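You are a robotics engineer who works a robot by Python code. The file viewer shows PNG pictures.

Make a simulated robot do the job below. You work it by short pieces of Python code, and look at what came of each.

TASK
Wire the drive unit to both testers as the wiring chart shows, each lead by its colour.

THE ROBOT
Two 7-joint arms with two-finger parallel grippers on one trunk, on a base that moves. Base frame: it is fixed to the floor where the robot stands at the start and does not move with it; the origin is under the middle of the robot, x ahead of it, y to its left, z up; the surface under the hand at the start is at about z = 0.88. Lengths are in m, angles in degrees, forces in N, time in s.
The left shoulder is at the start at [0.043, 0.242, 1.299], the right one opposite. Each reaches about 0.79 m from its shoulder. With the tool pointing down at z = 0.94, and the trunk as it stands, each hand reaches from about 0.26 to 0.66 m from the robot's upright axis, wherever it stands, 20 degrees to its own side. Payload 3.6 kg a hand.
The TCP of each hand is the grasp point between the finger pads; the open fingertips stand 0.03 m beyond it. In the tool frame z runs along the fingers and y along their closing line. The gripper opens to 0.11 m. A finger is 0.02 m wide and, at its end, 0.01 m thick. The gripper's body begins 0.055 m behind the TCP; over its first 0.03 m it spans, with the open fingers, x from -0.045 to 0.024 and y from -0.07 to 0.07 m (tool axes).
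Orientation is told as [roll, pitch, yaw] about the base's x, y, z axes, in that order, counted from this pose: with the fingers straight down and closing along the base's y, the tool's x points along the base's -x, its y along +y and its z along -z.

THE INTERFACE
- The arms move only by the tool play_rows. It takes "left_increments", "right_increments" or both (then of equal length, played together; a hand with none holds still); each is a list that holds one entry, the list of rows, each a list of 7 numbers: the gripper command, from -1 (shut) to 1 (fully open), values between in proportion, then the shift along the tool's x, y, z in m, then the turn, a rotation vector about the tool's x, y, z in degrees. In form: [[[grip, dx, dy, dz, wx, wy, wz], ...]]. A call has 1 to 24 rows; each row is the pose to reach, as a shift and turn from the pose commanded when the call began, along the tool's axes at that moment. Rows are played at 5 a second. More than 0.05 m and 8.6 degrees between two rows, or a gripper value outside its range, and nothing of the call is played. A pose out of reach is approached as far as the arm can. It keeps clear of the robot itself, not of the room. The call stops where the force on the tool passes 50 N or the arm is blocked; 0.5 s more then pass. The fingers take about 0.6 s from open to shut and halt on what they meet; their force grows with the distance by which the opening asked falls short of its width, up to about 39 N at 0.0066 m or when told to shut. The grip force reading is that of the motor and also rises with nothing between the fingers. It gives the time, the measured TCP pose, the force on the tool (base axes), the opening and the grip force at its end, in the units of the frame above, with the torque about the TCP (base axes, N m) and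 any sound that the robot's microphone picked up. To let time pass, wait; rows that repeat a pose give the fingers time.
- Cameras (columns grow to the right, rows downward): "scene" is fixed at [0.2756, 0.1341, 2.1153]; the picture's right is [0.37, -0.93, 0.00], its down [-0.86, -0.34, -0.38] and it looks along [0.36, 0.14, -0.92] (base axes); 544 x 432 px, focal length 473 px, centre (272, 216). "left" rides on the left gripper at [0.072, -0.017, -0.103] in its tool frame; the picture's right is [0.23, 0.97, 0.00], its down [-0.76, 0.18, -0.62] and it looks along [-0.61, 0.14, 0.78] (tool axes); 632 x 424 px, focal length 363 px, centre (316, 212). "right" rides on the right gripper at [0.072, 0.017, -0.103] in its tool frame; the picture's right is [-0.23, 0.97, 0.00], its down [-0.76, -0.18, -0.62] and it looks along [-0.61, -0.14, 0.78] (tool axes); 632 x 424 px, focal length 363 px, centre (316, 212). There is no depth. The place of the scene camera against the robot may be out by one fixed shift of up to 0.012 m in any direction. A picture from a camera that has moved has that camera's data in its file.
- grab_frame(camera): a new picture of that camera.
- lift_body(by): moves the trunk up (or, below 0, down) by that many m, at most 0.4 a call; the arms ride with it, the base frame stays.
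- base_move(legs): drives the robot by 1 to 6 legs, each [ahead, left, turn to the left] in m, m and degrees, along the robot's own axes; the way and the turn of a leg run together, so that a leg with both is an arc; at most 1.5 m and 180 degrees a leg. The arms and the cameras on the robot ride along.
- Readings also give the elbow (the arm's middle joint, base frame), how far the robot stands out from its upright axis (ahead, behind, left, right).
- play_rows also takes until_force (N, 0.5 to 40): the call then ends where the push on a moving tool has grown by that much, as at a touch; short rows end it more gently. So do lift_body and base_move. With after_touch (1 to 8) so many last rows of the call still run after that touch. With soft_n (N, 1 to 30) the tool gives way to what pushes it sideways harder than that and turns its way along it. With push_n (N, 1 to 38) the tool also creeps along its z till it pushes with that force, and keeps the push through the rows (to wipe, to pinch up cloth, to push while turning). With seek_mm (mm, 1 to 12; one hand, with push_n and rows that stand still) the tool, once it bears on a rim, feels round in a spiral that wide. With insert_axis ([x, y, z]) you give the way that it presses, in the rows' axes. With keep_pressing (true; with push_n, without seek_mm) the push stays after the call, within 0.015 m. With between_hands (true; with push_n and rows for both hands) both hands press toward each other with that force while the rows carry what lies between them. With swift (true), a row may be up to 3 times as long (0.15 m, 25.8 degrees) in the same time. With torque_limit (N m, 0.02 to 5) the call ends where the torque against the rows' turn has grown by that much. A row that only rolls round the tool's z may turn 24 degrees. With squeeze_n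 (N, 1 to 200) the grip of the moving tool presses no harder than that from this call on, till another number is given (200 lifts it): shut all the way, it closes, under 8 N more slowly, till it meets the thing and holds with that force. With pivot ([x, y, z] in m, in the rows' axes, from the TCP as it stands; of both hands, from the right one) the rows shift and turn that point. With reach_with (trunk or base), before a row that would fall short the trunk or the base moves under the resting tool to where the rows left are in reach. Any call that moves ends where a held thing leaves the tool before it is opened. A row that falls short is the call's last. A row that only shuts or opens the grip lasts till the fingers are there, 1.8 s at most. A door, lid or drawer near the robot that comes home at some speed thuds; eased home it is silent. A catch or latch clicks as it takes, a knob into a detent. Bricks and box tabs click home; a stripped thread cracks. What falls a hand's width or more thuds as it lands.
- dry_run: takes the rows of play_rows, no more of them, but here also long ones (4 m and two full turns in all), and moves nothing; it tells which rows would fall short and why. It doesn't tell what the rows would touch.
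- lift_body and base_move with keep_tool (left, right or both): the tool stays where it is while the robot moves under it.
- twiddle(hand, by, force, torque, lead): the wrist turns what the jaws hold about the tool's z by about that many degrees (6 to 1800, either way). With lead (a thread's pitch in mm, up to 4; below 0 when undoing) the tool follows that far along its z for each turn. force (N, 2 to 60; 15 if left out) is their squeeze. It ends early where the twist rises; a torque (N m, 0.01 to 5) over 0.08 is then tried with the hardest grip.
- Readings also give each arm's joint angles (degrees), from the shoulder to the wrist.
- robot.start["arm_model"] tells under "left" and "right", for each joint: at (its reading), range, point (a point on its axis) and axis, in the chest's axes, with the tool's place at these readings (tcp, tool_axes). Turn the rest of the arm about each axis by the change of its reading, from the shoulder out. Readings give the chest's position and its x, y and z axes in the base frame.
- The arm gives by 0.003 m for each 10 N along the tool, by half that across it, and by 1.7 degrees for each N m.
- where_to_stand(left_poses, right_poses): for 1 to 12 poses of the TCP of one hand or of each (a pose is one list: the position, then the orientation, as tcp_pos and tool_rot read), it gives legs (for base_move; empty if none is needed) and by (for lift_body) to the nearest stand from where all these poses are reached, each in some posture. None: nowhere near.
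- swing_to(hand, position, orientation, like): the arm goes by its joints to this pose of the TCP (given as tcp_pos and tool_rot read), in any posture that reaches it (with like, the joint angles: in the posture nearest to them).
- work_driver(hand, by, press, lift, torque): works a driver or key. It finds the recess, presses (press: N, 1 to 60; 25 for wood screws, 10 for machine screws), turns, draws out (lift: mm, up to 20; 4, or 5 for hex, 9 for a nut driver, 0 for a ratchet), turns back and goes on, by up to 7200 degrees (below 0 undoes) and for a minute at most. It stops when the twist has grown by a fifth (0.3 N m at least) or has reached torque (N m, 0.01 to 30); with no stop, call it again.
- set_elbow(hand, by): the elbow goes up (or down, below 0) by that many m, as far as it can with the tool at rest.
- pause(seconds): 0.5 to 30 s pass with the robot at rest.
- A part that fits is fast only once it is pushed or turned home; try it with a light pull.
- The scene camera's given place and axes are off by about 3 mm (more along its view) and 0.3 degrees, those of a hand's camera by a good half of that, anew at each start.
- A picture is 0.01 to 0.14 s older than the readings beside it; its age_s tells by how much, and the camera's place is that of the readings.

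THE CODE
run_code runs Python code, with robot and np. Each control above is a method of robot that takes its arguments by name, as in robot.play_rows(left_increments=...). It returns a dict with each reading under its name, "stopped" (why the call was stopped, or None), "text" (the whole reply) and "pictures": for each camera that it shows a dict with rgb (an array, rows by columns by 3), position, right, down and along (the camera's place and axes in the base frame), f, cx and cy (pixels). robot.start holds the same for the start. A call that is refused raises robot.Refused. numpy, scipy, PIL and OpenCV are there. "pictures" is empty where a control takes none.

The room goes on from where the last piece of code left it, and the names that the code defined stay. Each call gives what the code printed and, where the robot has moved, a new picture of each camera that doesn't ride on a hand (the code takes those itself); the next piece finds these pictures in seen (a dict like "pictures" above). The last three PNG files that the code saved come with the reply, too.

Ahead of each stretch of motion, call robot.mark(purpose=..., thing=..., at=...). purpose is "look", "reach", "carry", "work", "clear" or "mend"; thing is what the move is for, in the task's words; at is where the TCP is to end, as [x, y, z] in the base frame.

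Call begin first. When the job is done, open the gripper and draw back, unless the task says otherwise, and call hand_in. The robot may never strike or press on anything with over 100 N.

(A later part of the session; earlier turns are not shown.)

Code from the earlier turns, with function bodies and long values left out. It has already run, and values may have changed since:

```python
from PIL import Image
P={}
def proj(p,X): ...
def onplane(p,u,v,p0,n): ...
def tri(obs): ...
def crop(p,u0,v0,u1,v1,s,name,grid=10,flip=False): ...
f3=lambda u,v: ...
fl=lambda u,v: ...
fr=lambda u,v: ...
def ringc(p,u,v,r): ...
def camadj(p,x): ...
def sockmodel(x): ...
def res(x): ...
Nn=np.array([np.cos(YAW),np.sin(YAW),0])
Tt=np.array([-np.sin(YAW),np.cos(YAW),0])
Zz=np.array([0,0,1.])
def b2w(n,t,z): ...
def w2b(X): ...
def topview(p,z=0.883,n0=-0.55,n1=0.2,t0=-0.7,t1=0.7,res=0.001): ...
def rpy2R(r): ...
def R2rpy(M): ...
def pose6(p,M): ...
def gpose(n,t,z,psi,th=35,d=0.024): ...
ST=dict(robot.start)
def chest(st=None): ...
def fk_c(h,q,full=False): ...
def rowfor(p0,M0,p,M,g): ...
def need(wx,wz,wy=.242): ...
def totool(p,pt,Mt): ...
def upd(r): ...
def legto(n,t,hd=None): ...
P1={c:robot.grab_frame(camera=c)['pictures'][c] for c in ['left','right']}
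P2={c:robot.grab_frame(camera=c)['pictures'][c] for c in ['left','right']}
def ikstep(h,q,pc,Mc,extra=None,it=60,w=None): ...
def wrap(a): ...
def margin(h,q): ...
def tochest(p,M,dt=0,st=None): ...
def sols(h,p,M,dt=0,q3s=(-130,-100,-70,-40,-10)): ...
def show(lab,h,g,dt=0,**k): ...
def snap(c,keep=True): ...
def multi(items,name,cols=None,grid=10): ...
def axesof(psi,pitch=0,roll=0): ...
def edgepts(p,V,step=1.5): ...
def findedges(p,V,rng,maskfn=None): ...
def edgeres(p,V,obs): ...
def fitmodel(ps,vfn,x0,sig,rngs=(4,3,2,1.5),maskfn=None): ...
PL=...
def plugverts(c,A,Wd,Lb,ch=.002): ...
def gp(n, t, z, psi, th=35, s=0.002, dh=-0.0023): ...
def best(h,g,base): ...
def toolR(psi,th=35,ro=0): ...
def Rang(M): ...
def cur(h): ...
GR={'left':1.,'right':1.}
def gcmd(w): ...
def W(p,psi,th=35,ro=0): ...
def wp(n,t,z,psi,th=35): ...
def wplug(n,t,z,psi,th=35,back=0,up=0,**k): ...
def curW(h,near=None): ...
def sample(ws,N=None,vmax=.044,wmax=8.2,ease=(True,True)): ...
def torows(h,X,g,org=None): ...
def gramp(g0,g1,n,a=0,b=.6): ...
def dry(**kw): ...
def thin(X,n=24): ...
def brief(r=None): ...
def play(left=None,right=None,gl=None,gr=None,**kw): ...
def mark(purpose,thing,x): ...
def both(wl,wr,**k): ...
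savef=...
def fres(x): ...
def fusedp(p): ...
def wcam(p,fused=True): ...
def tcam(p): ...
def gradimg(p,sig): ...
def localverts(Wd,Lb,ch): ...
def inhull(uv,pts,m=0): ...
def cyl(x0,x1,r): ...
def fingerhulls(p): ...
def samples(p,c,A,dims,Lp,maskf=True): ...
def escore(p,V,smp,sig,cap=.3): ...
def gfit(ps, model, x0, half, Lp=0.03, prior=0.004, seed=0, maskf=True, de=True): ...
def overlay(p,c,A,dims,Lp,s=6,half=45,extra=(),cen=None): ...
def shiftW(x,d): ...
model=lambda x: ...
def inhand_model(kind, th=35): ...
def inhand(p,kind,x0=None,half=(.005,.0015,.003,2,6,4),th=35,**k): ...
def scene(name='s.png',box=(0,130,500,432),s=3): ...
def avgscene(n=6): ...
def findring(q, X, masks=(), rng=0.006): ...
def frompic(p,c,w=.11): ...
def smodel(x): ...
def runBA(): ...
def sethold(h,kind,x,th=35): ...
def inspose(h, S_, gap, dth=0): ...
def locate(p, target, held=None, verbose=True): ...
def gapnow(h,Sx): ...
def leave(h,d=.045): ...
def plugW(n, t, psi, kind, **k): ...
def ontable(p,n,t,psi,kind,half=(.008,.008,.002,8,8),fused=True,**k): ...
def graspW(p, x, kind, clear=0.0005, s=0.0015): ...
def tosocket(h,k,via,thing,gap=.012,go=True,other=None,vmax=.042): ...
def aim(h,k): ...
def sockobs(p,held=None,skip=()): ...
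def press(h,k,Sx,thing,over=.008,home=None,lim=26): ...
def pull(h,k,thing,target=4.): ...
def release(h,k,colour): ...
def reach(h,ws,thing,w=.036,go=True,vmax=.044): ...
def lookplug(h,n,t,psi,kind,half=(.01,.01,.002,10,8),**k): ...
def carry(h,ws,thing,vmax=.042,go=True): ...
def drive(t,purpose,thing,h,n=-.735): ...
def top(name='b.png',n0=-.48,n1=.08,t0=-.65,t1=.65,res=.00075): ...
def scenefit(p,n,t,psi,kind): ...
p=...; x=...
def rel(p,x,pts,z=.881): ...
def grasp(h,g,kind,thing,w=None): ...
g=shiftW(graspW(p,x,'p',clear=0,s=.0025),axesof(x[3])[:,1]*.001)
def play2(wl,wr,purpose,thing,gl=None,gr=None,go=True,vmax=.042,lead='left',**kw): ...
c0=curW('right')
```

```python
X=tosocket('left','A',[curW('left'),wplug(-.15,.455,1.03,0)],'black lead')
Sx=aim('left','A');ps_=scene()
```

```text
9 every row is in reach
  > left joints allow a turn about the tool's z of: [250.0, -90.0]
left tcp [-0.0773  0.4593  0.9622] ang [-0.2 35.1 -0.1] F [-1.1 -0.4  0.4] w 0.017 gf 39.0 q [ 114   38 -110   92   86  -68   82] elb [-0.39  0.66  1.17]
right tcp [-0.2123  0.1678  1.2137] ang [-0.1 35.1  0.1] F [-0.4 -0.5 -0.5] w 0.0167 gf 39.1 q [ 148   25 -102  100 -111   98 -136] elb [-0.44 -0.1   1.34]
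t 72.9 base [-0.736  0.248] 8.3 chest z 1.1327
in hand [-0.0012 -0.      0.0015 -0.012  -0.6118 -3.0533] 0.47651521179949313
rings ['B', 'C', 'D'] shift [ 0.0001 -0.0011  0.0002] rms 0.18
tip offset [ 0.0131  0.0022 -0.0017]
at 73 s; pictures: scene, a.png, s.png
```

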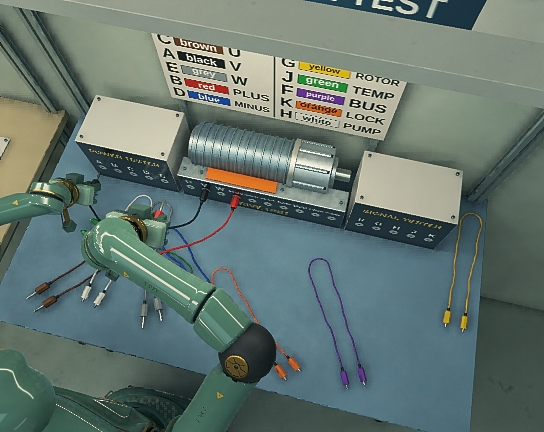

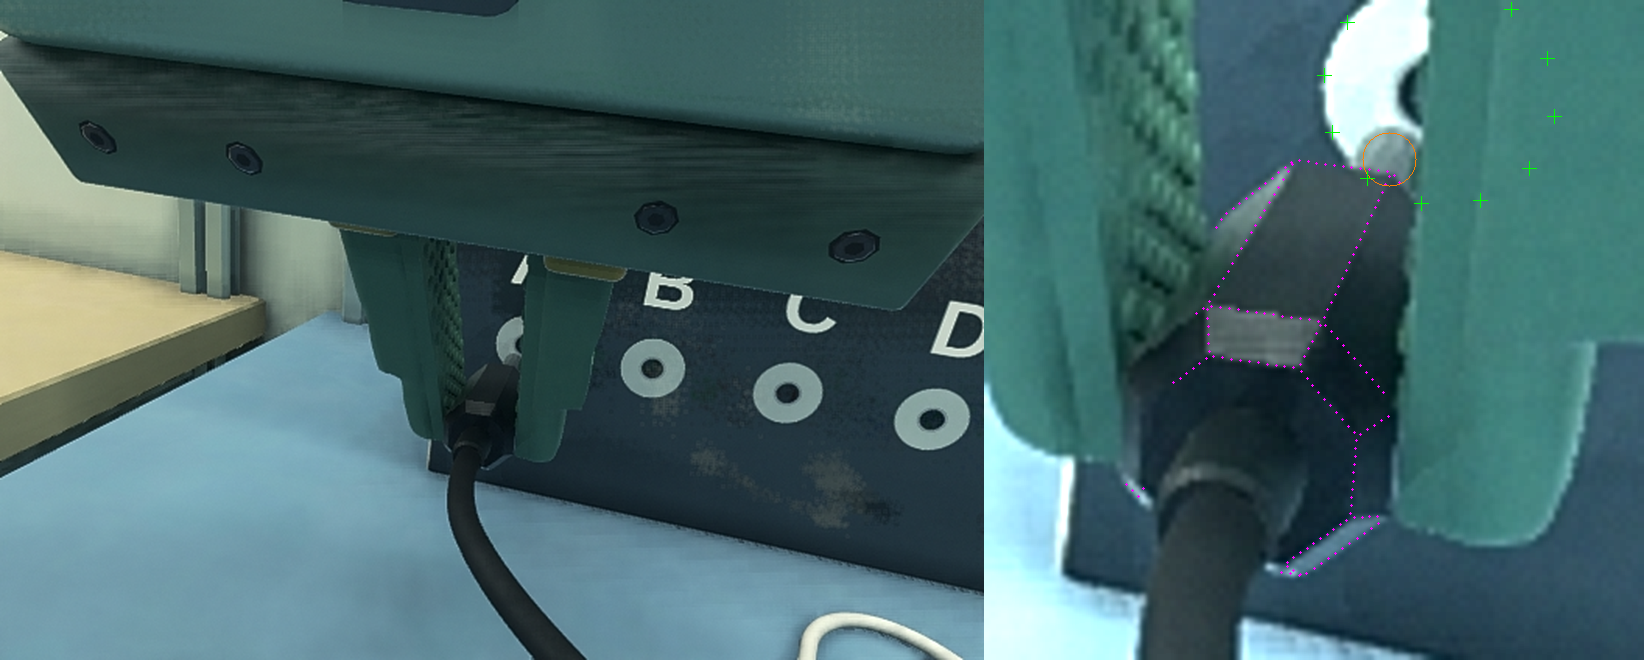

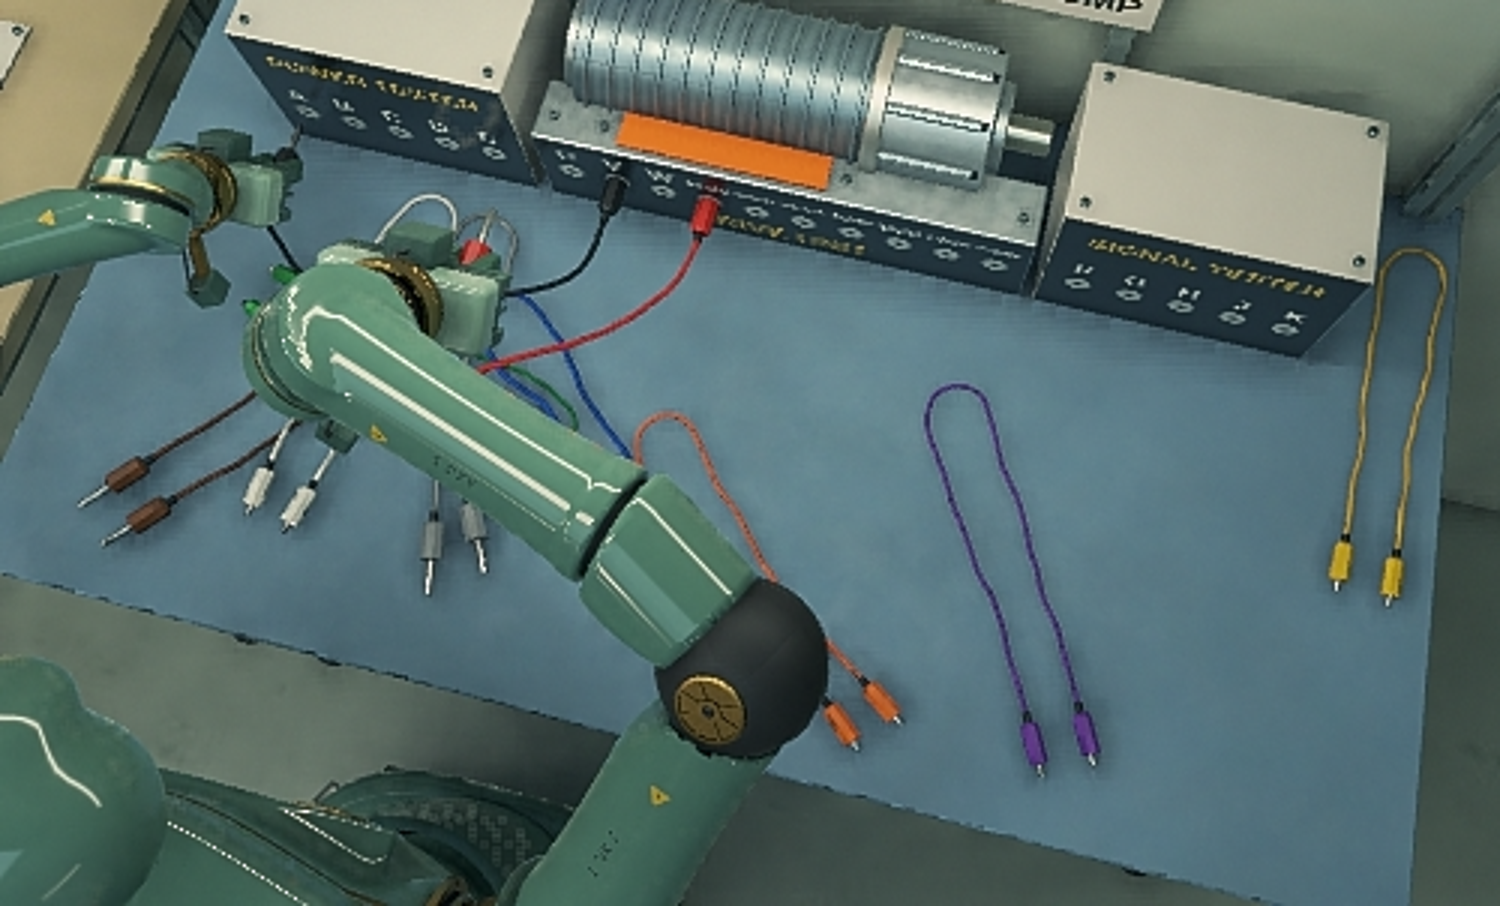

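```python
r,F,d=press('left','A',Sx,'black lead',over=.0075)
if d<-.026: print(pull('left','A','black lead'))
```

```text
press: None ['heard: snap'] F [-18.2   0.8  -1.7] T [-0.06, 0.35, 0.08] tip [-0.029  -0.0013  0.0013]
pull: F [3.1 0.1 0.3] [] tip [-0.0295  0.0001  0.0003] slip [0.0014 0.0004 0.0008]
(np.float64(3.139028008773582), np.float64(-0.029514549114680967))
at 78 s; pictures: scene, a.png
```

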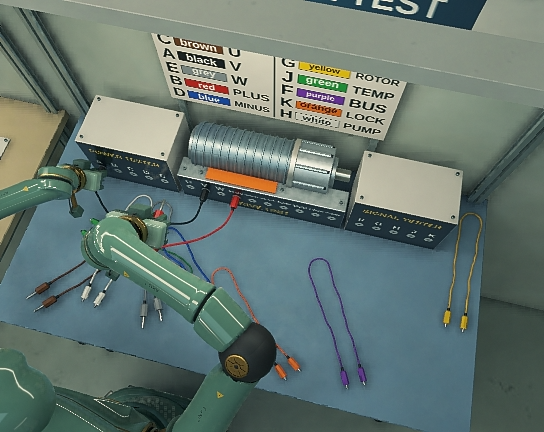

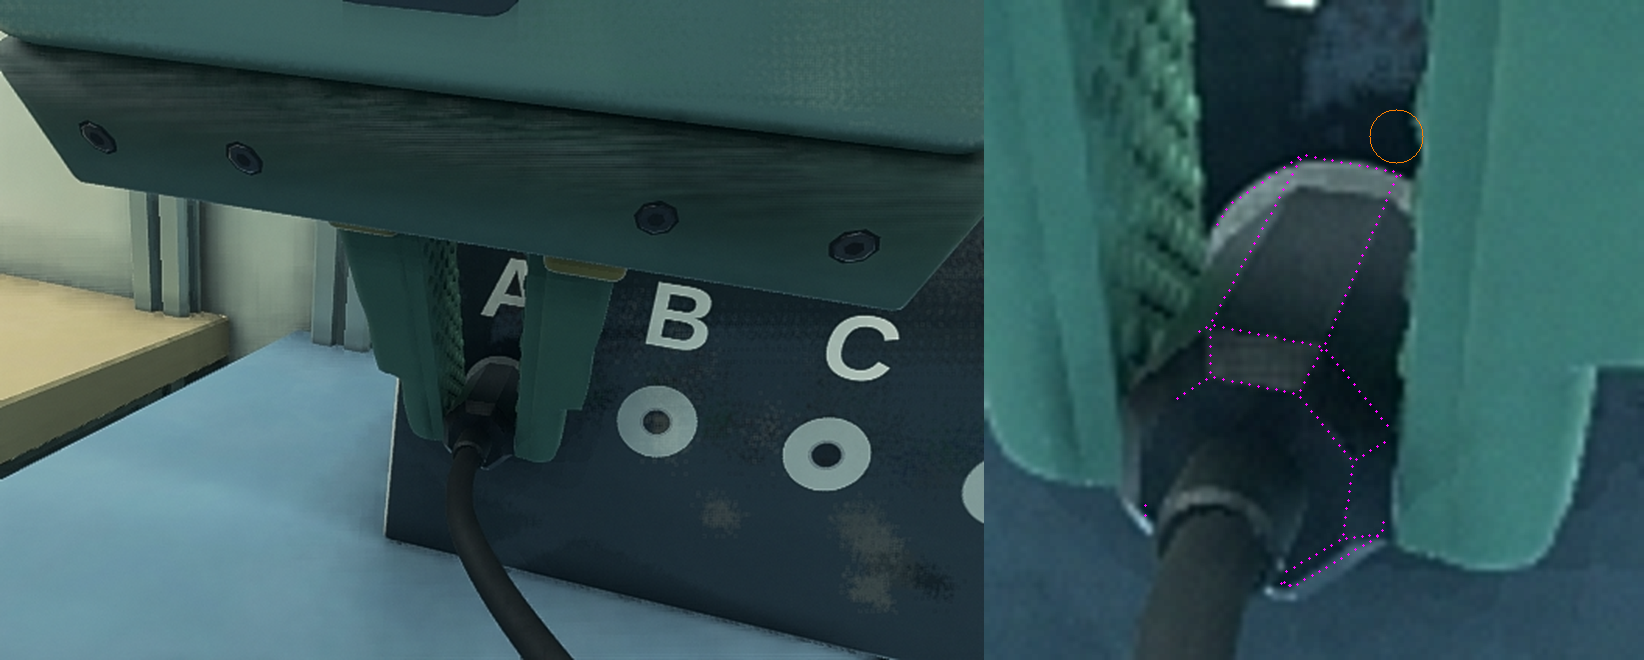

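```python
def iksol(h,w,branch,dt=0,q3=None):
    c=[(margin(h,q).min(),q) for q,el in sols(h,w[:3],toolR(*w[3:]),dt,q3s=q3 or (-125,-115,-105,-95,-85)) if (q[5]>0)==(branch=='+')]
    return max(c,key=lambda a:a[0])[1] if c else None
HANDPTS=np.array([[0,0,.03],[0,.07,-.055],[0,-.07,-.055],[.085,0,-.103],[-.045,0,-.06],[0,0,-.19]])
def sweep(h,qa,qb):
    cp,cR=chest();out=[]
    for s in np.linspace(0,1,9):
        p,M=fk_c(h,qa+(qb-qa)*s);Pw=w2b(cp+(p+HANDPTS@M.T)@cR.T)
        print('%.2f'%s,'tip',np.round(Pw[0],2),'max n %.2f min z %.2f t %.2f..%.2f'%(Pw[:,0].max(),Pw[:,2].min(),Pw[:,1].min(),Pw[:,1].max()))
for b in (.33,.37): print(b,best('left',gp(-.184,.45,.887,76),b-.352-.248+.352-.352+0.352-0.352+0.352) if 0 else '')
def best(h,w,base=None):
    x,y,hd=ST['robot x, y, heading'];dt=0 if base is None else base-w2b([x,y,0])[1];out={}
    for q,el in sols(h,w[:3],toolR(*w[3:]),dt,q3s=(-135,-120,-105,-90,-70,-50)):
        if el[2]<1.0: continue
        b='+' if q[5]>0 else '-';m=margin(h,q).min()
        if b not in out or m>out[b][0]: out[b]=(m,q)
    return ' | '.join('%s %3d %s'%(b,out[b][0],np.round(out[b][1]).astype(int)) for b in sorted(out))
for b in (.33,.37):
    for h in('left','right'):
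        for k in('green1','green2'): print(b,h,k,best(h,plugW(*PL[k],'s'),b))
    print(b,'B',best('right',wplug(-.016,.412,.94,0),b))
wa=wp(-.21,.48,1.12,10);wb=wp(-.26,.56,1.12,65)
qa=iksol('left',wa,'-');qb=iksol('left',wb,'+');print(qa,qb);sweep('left',qa,qb)
```

```text
0.33 
0.37 
0.33 left green1 +  26 [ 114    3 -120   80 -128  115  -70] | -   8 [ 104    7 -105   80  126 -134 -163]
0.33 left green2 +  20 [ 111   -2 -120   64 -129  116  -78] | -   6 [  94    2  -90   64  119 -148 -165]
0.33 right green1 +  24 [  79    7  -70   81 -132   80  148] | -  32 [ 93  10 -90  81 102 -61  11]
0.33 right green2 +  29 [  94    7  -90   69 -102   62  143] | -  30 [ 94   7 -90  69 112 -62  -3]
0.33 B +   2 [ 100  -21  -90   25 -140   78 -150] | -   2 [100 -20 -90  25  84 -78  74]
0.37 left green1 +  19 [ 113   -4 -120   73 -126  116  -71] | -   8 [ 104    0 -105   73  128 -134 -163]
0.37 left green2 +  13 [ 109  -10 -120   54 -128  118  -81] | -   4 [  94   -6  -90   54  118 -146 -167]
0.37 right green1 +  24 [  79   14  -70   87 -130   80  147] | -  39 [ 93  17 -90  87 103 -61   9]
0.37 right green2 +  35 [  82   12  -70   75 -123   78  136] | -  37 [ 94  14 -90  75 112 -62  -4]
0.37 B +  15 [ 100   -8  -90   44 -144   82 -145] | -  15 [100  -8 -90  44  83 -82  82]
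[ 121.6119   50.9654  -85.      117.8969  114.8095 -114.8882  112.6855] [ 145.2506   47.136  -114.9999  115.4476 -140.0973  135.0678 -108.1541]
0.00 tip [-0.19  0.48  1.1 ] max n -0.19 min z 1.10 t 0.41..0.54
0.12 tip [-0.13  0.43  1.16] max n -0.13 min z 1.16 t 0.37..0.51
0.25 tip [-0.12  0.36  1.26] max n -0.12 min z 1.20 t 0.35..0.46
0.38 tip [-0.17  0.29  1.31] max n -0.17 min z 1.23 t 0.29..0.45
0.50 tip [-0.25  0.24  1.27] max n -0.22 min z 1.21 t 0.24..0.45
0.62 tip [-0.29  0.26  1.17] max n -0.23 min z 1.17 t 0.26..0.45
0.75 tip [-0.28  0.35  1.08] max n -0.22 min z 1.08 t 0.34..0.46
0.88 tip [-0.26  0.48  1.06] max n -0.21 min z 1.06 t 0.39..0.51
1.00 tip [-0.25  0.58  1.1 ] max n -0.21 min z 1.10 t 0.44..0.58
at 78 s; pictures: none, as the robot has not moved
```

```python
ws=release('left','A','black')
X=sample(ws+[wp(-.24,.53,1.12,15)]);t=dry(left=X);print(len(X),t)
mark('clear','black lead',X[-1]);r=play(left=X,gl=gcmd(.034));brief(r)
drive(.37,'carry','red lead to B','right',n=-.728)
X=tosocket('right','B',[curW('right'),wplug(-.15,.385,1.04,0)],'red lead')
Sx=aim('right','B');ps_=scene()
```

```text
8 every row is in reach
  > left joints allow a turn about the tool's z of: [290.0, -70.0]
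left tcp [-0.2398  0.5294  1.1201] ang [15.3 35.2 -0.1] F [0.8 0.4 0.7] w 0.0338 gf 0.0 q [ 147   58 -113  124  115 -100  109] elb [-0.51  0.74  1.26]
right tcp [-0.2133  0.1677  1.2138] ang [-0.2 35.1 -0. ] F [ 0.2  0.9 -0.4] w 0.0167 gf 39.1 q [ 148   25 -102  100 -111   98 -136] elb [-0.43 -0.1   1.34]
t 80.6 base [-0.736  0.248] 8.3 chest z 1.1334
left tcp [-0.2312  0.6505  1.1197] ang [15.3 35.2 -0.1] F [0.2 0.5 0.1] w 0.0338 gf 0.1 q [ 147   58 -114  124  114 -100  109] elb [-0.5   0.86  1.25]
right tcp [-0.2054  0.2893  1.2131] ang [-0.1 35.1  0. ] F [ 0.5 -0.3 -2. ] w 0.0167 gf 39.3 q [ 148   25 -102  100 -111   98 -136] elb [-0.42  0.02  1.34]
t 82.2 base [-0.729   0.3683] 8.5 chest z 1.1335
10 every row is in reach
  > right joints allow a turn about the tool's z of: [310.0, -50.0]
left tcp [-0.2314  0.6497  1.1199] ang [15.3 35.2  0. ] F [ 0.7 -0.3  0.2] w 0.0338 gf 0.1 q [ 147   58 -114  124  114 -100  109] elb [-0.5   0.86  1.25]
right tcp [-0.0732  0.4114  0.9615] ang [-0.2 35.4  0. ] F [ 0.7  0.5 -0.4] w 0.0167 gf 39.4 q [ 114   -3 -113   66 -125   74 -122] elb [-0.33  0.17  1.18]
t 84.6 base [-0.7291  0.3679] 8.5 chest z 1.1341
in hand [-0.0059  0.0002  0.0039 -0.4852 -1.4858  1.3378] 0.5542472594468344
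rings ['B', 'D', 'E', 'U'] shift [-0.0001 -0.0022  0.0008] rms 0.36
tip offset [ 0.0132  0.0019 -0.0009]
at 85 s; pictures: scene, a.png, s.png
```

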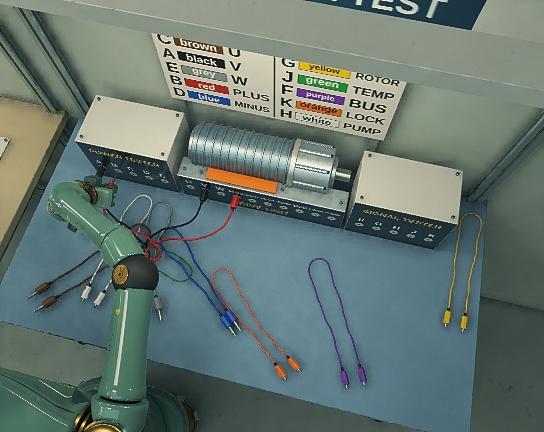

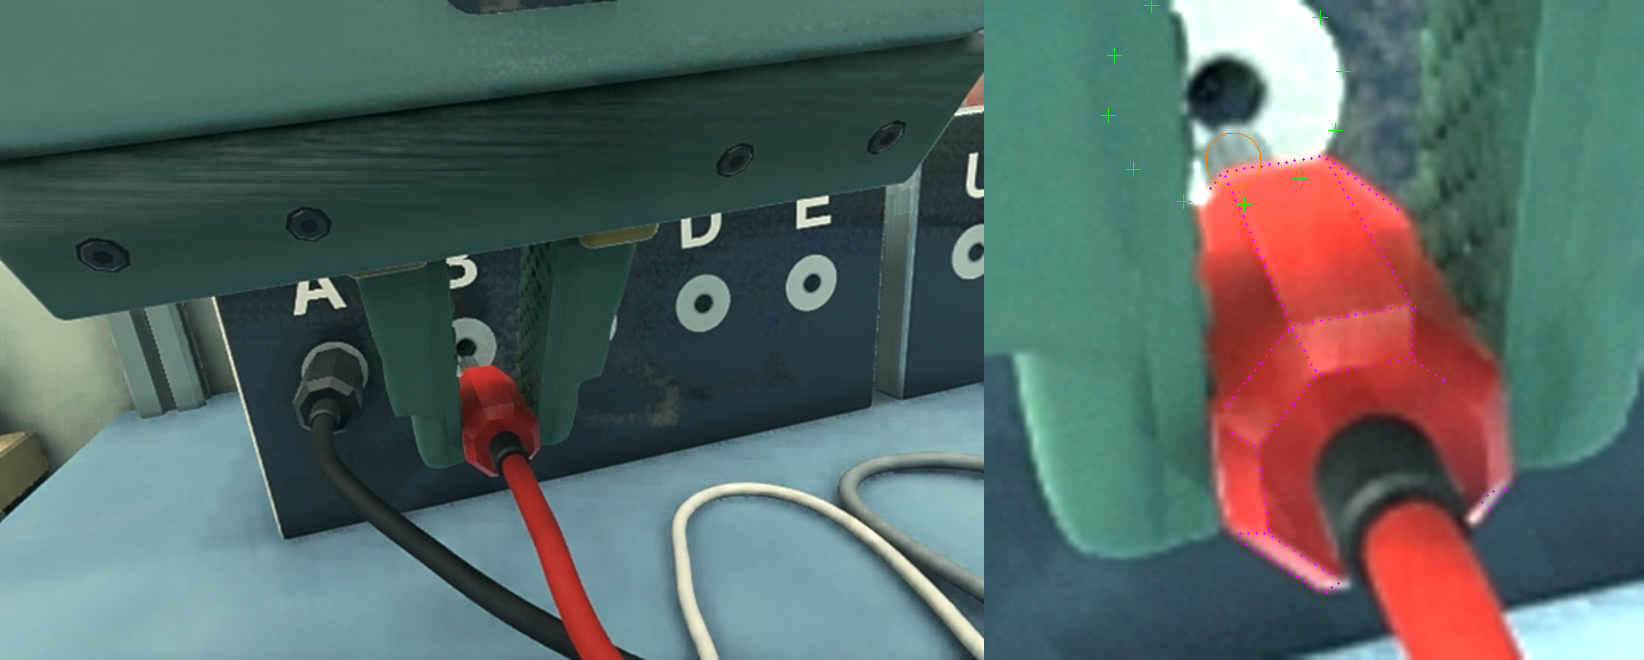

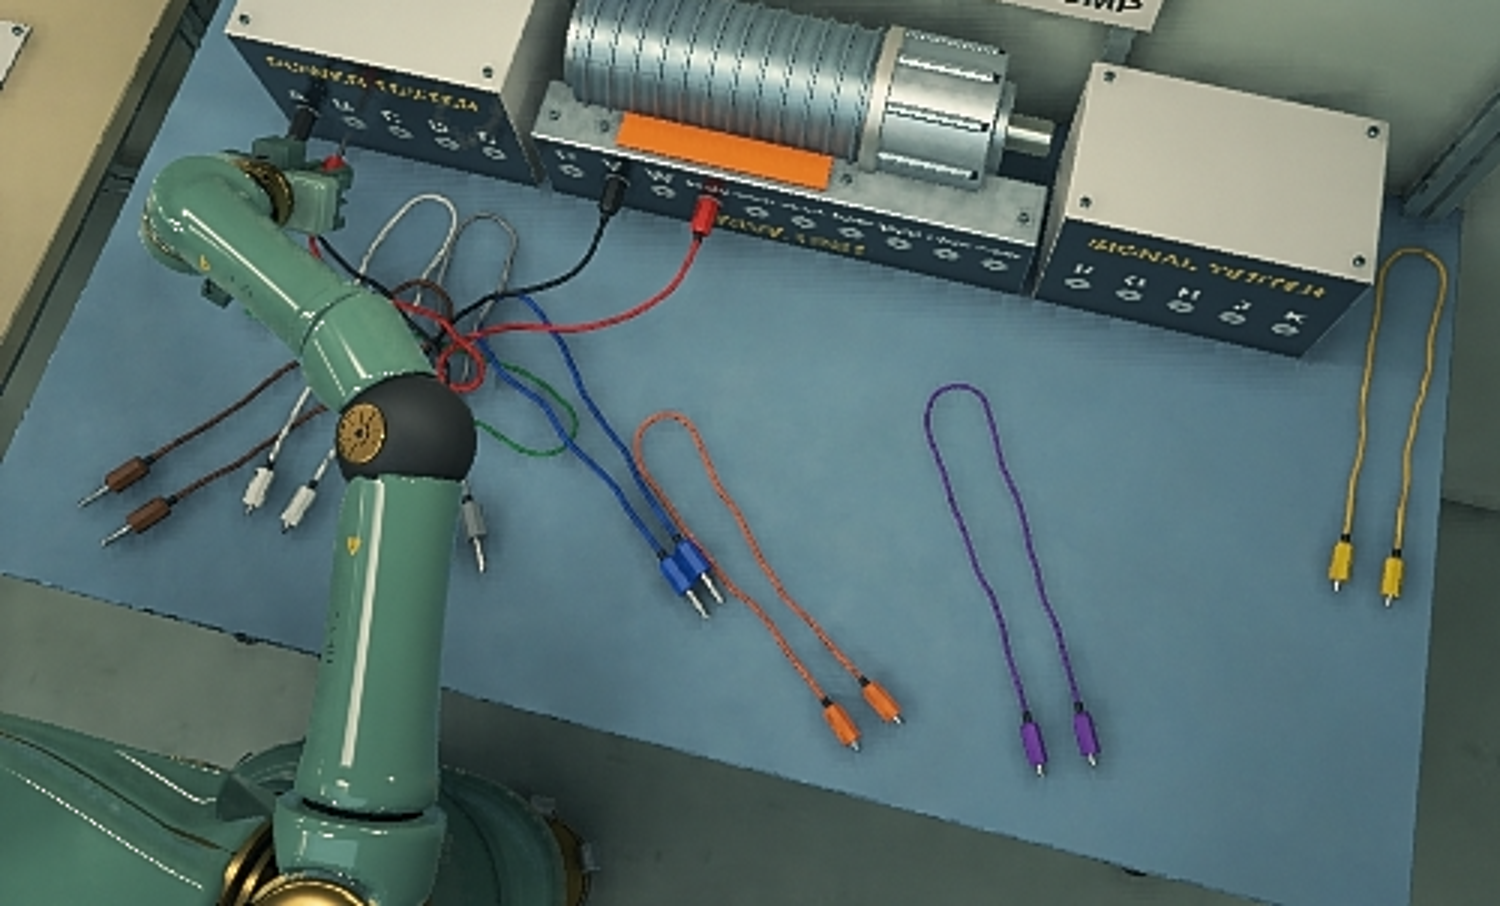

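```python
r,F,d=press('right','B',Sx,'red lead',over=.007)
if d<-.025: print(pull('right','B','red lead'))
```

```text
press: None ['heard: snap'] F [-19.9  -1.1   0.3] T [-0.05, 0.28, 0.01] tip [-0.0287  0.0008  0.001 ]
pull: F [0.4 3.2 0.8] [] tip [-0.0274  0.0007  0.0012] slip [-0.001   0.0002  0.0006]
(np.float64(0.428242845197386), np.float64(-0.02738799720496482))
at 89 s; pictures: scene, a.png
```

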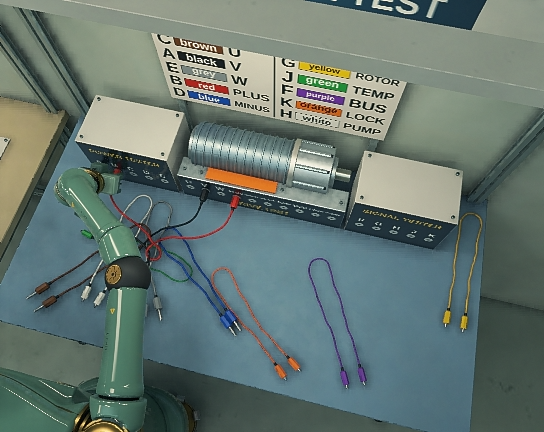

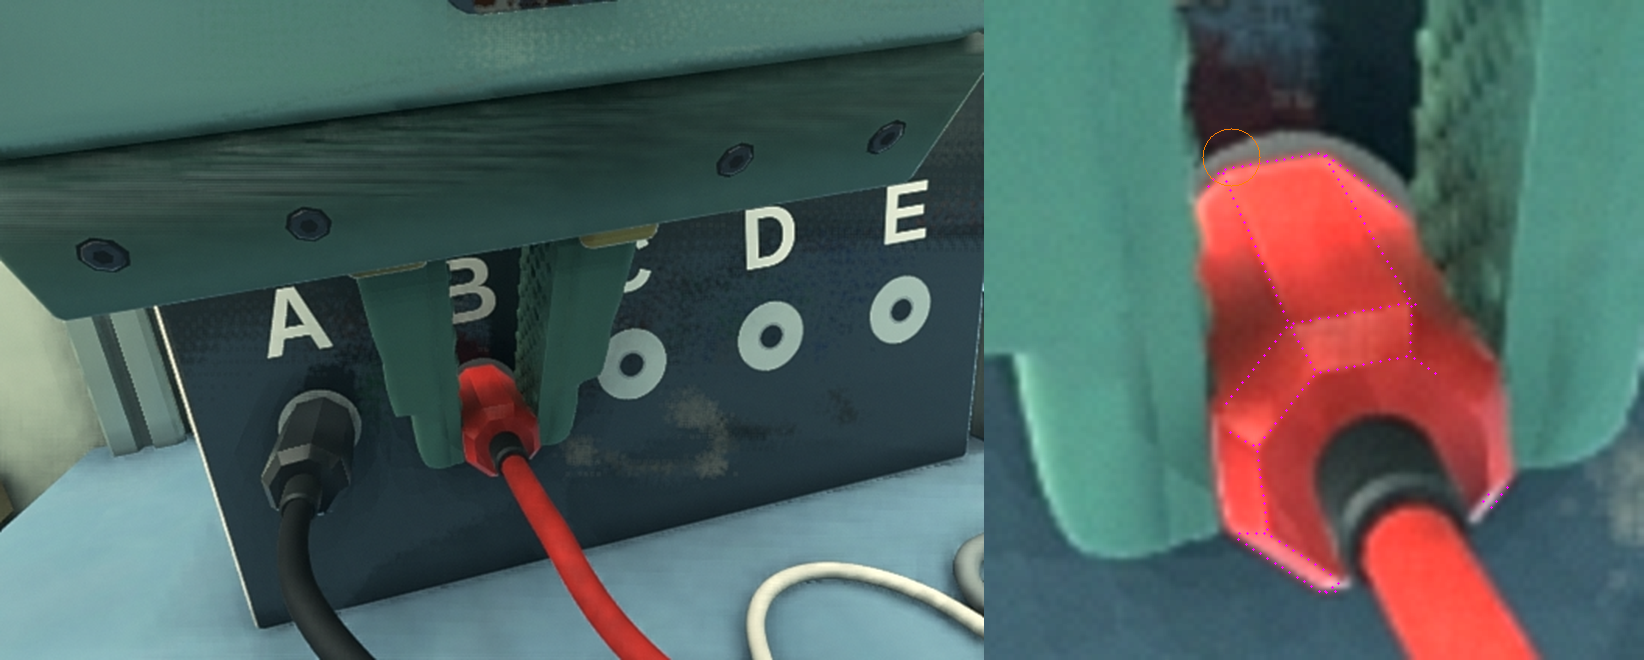

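```python
F,d=pull('right','B','red lead',target=4.5)
if F>2 and d<-.0265:
    ws=release('right','B','red')
    X=sample(ws+[wp(-.15,.33,1.08,0),wp(-.25,.13,1.13,0)]);t=dry(right=X);print(len(X),t)
    mark('clear','red lead',X[-1]);r=play(right=X,gr=gcmd(.034));brief(r)
    ps_=avgscene();Image.fromarray(topview(ps_,n0=-.48,n1=.08,t0=-.25,t1=.62,res=.0005)).save('b.png')
    pr=snap('right');savef(pr,'r.png',2);pl=snap('left');savef(pl,'l.png',2)
```

```text
pull: F [2.1 1.5 1.4] [] tip [-0.0284  0.0002  0.0008] slip [-0.0011  0.0002  0.0006]
12 every row is in reach
  > right joints allow a turn about the tool's z of: [340.0, -40.0]
left tcp [-0.2319  0.649   1.1188] ang [15.2 35.2 -0.1] F [ 0.2 -0.3 -0.2] w 0.0338 gf 0.1 q [ 147   58 -114  124  114 -100  109] elb [-0.5   0.86  1.25]
right tcp [-0.2519  0.129   1.1307] ang [-0.1 35.  -0.1] F [-0.3  0.5  0.6] w 0.0339 gf 0.1 q [ 150   57 -112  128 -118   92 -138] elb [-0.5  -0.12  1.27]
t 94.4 base [-0.7291  0.3679] 8.5 chest z 1.1341
at 94 s; pictures: scene, b.png, r.png, l.png
```

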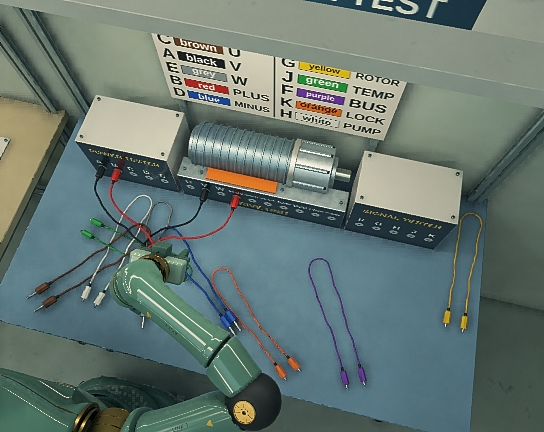

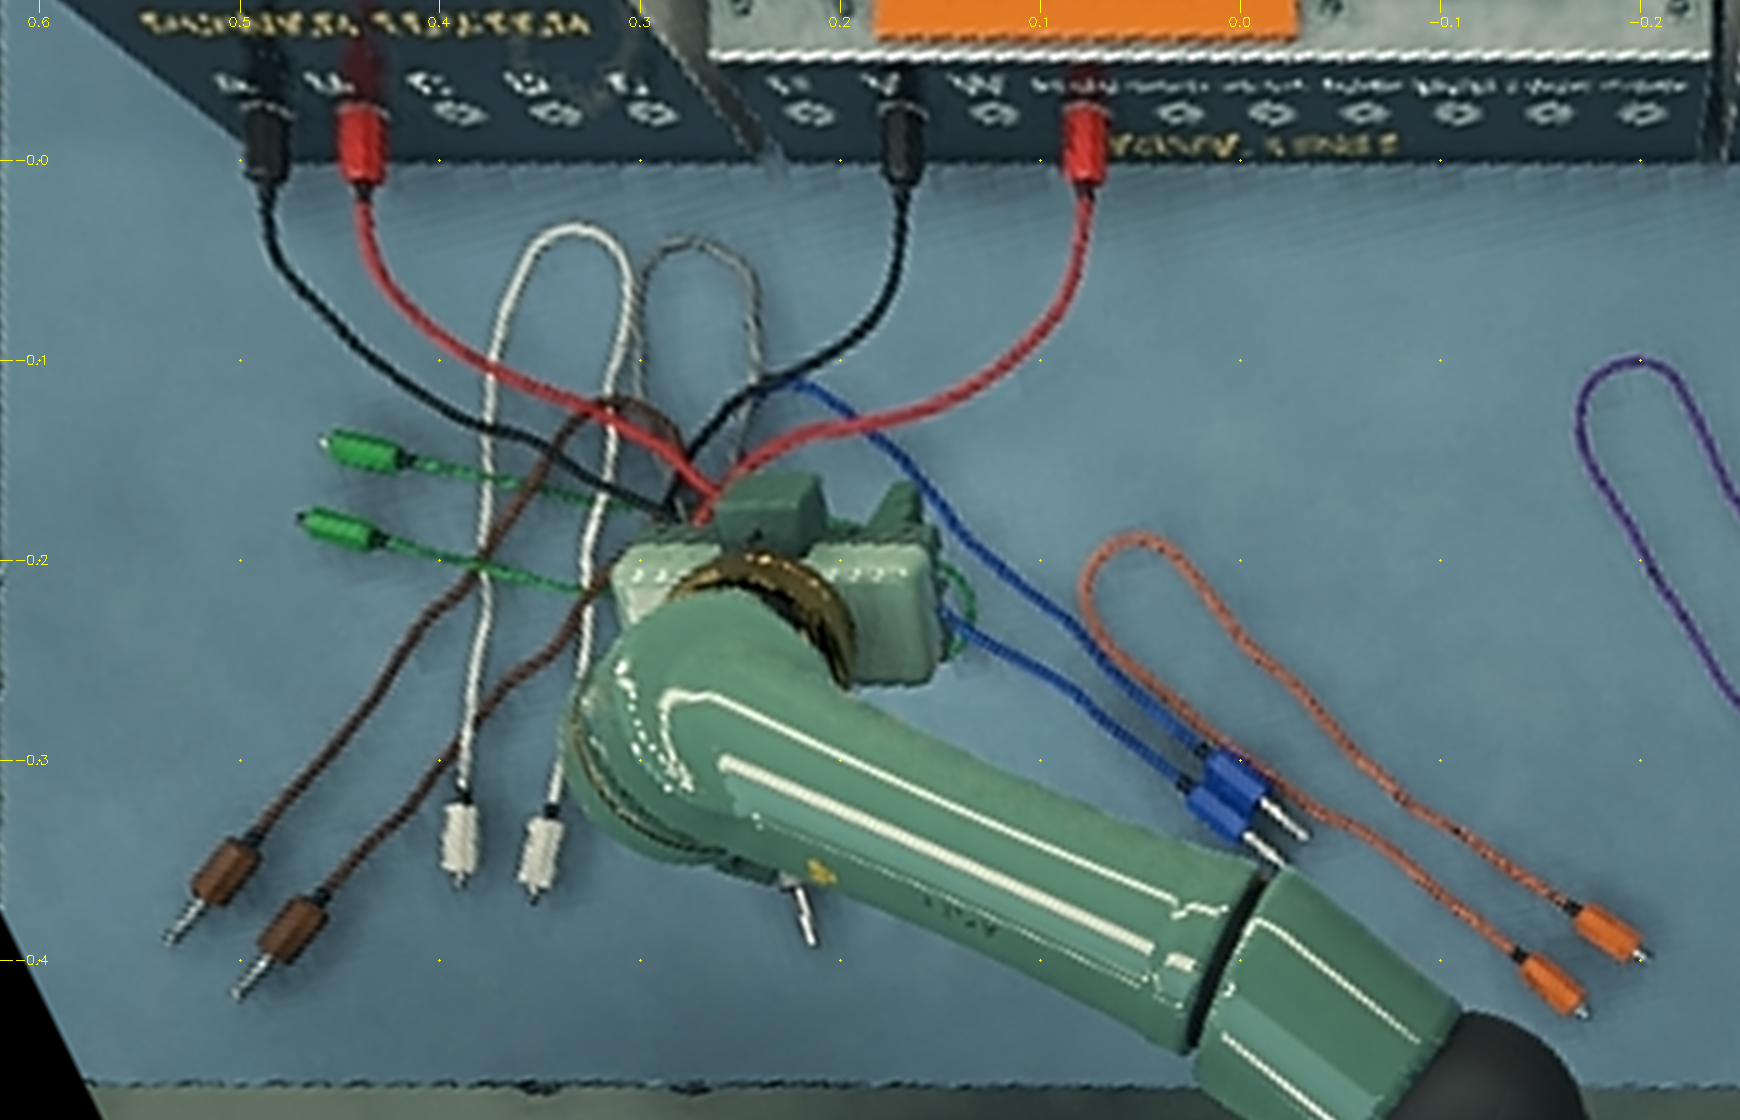

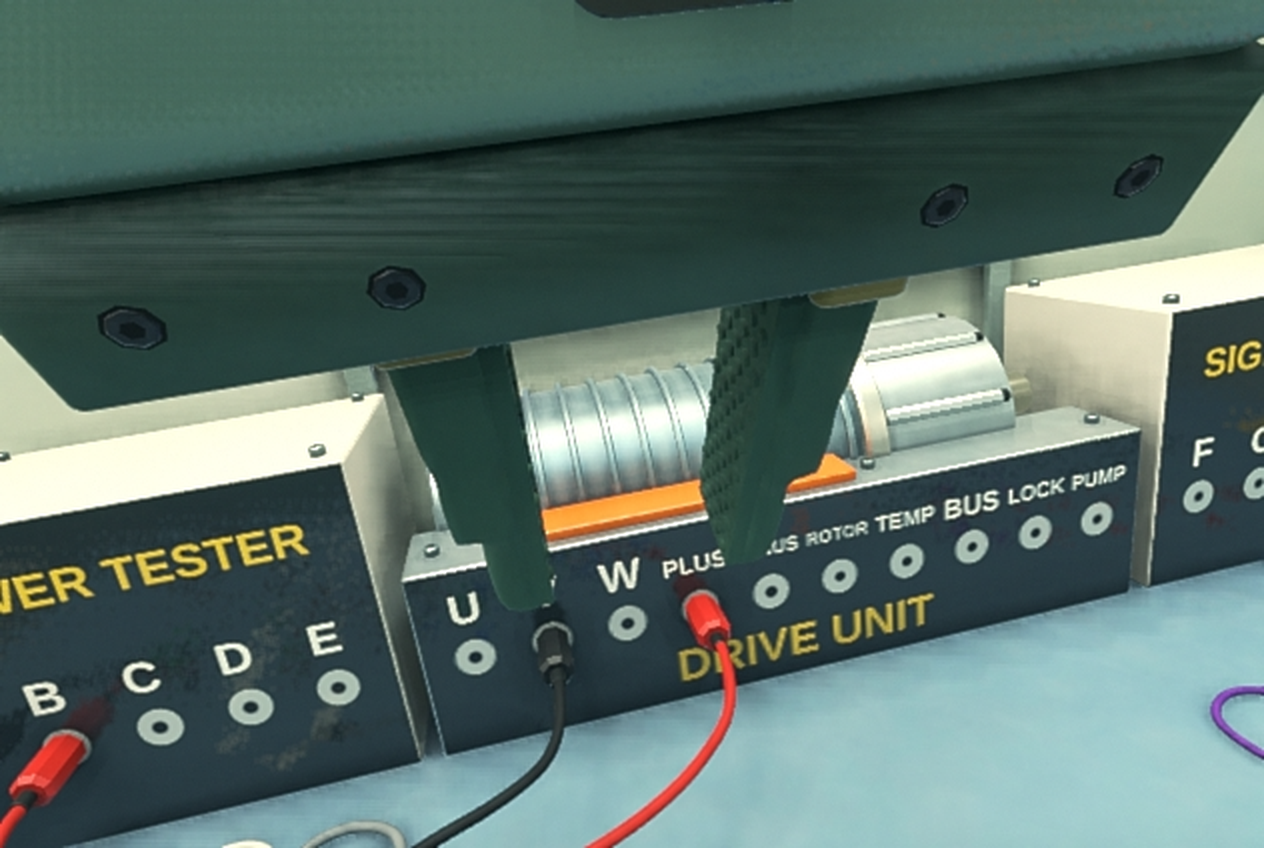

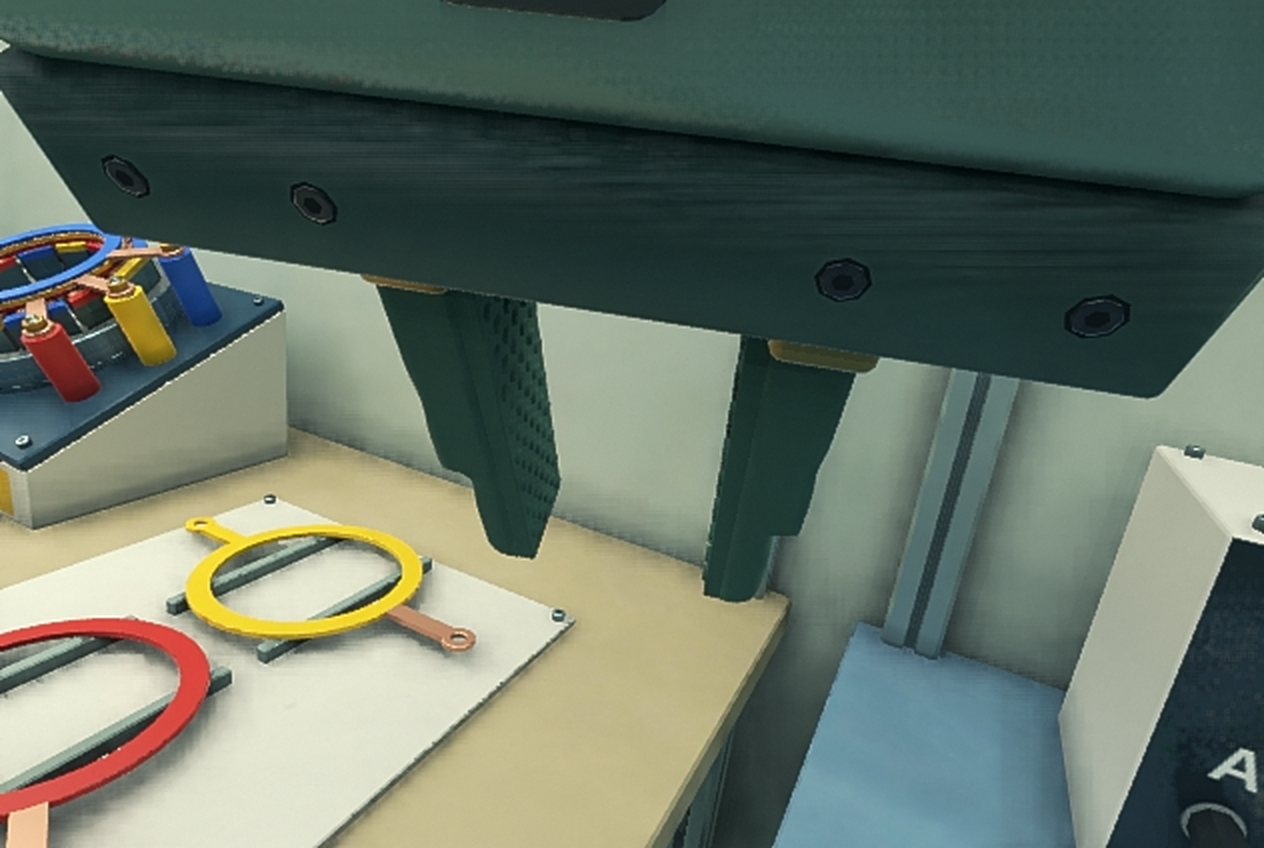

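```python
multi([(P['left'],355,85,435,135,11),(P1['left'],375,90,455,150,11),(P2['left'],405,150,450,250,8),(P1['left'],370,130,470,190,9)],'a.png',2)
```

```text
at 94 s; pictures: a.png
```

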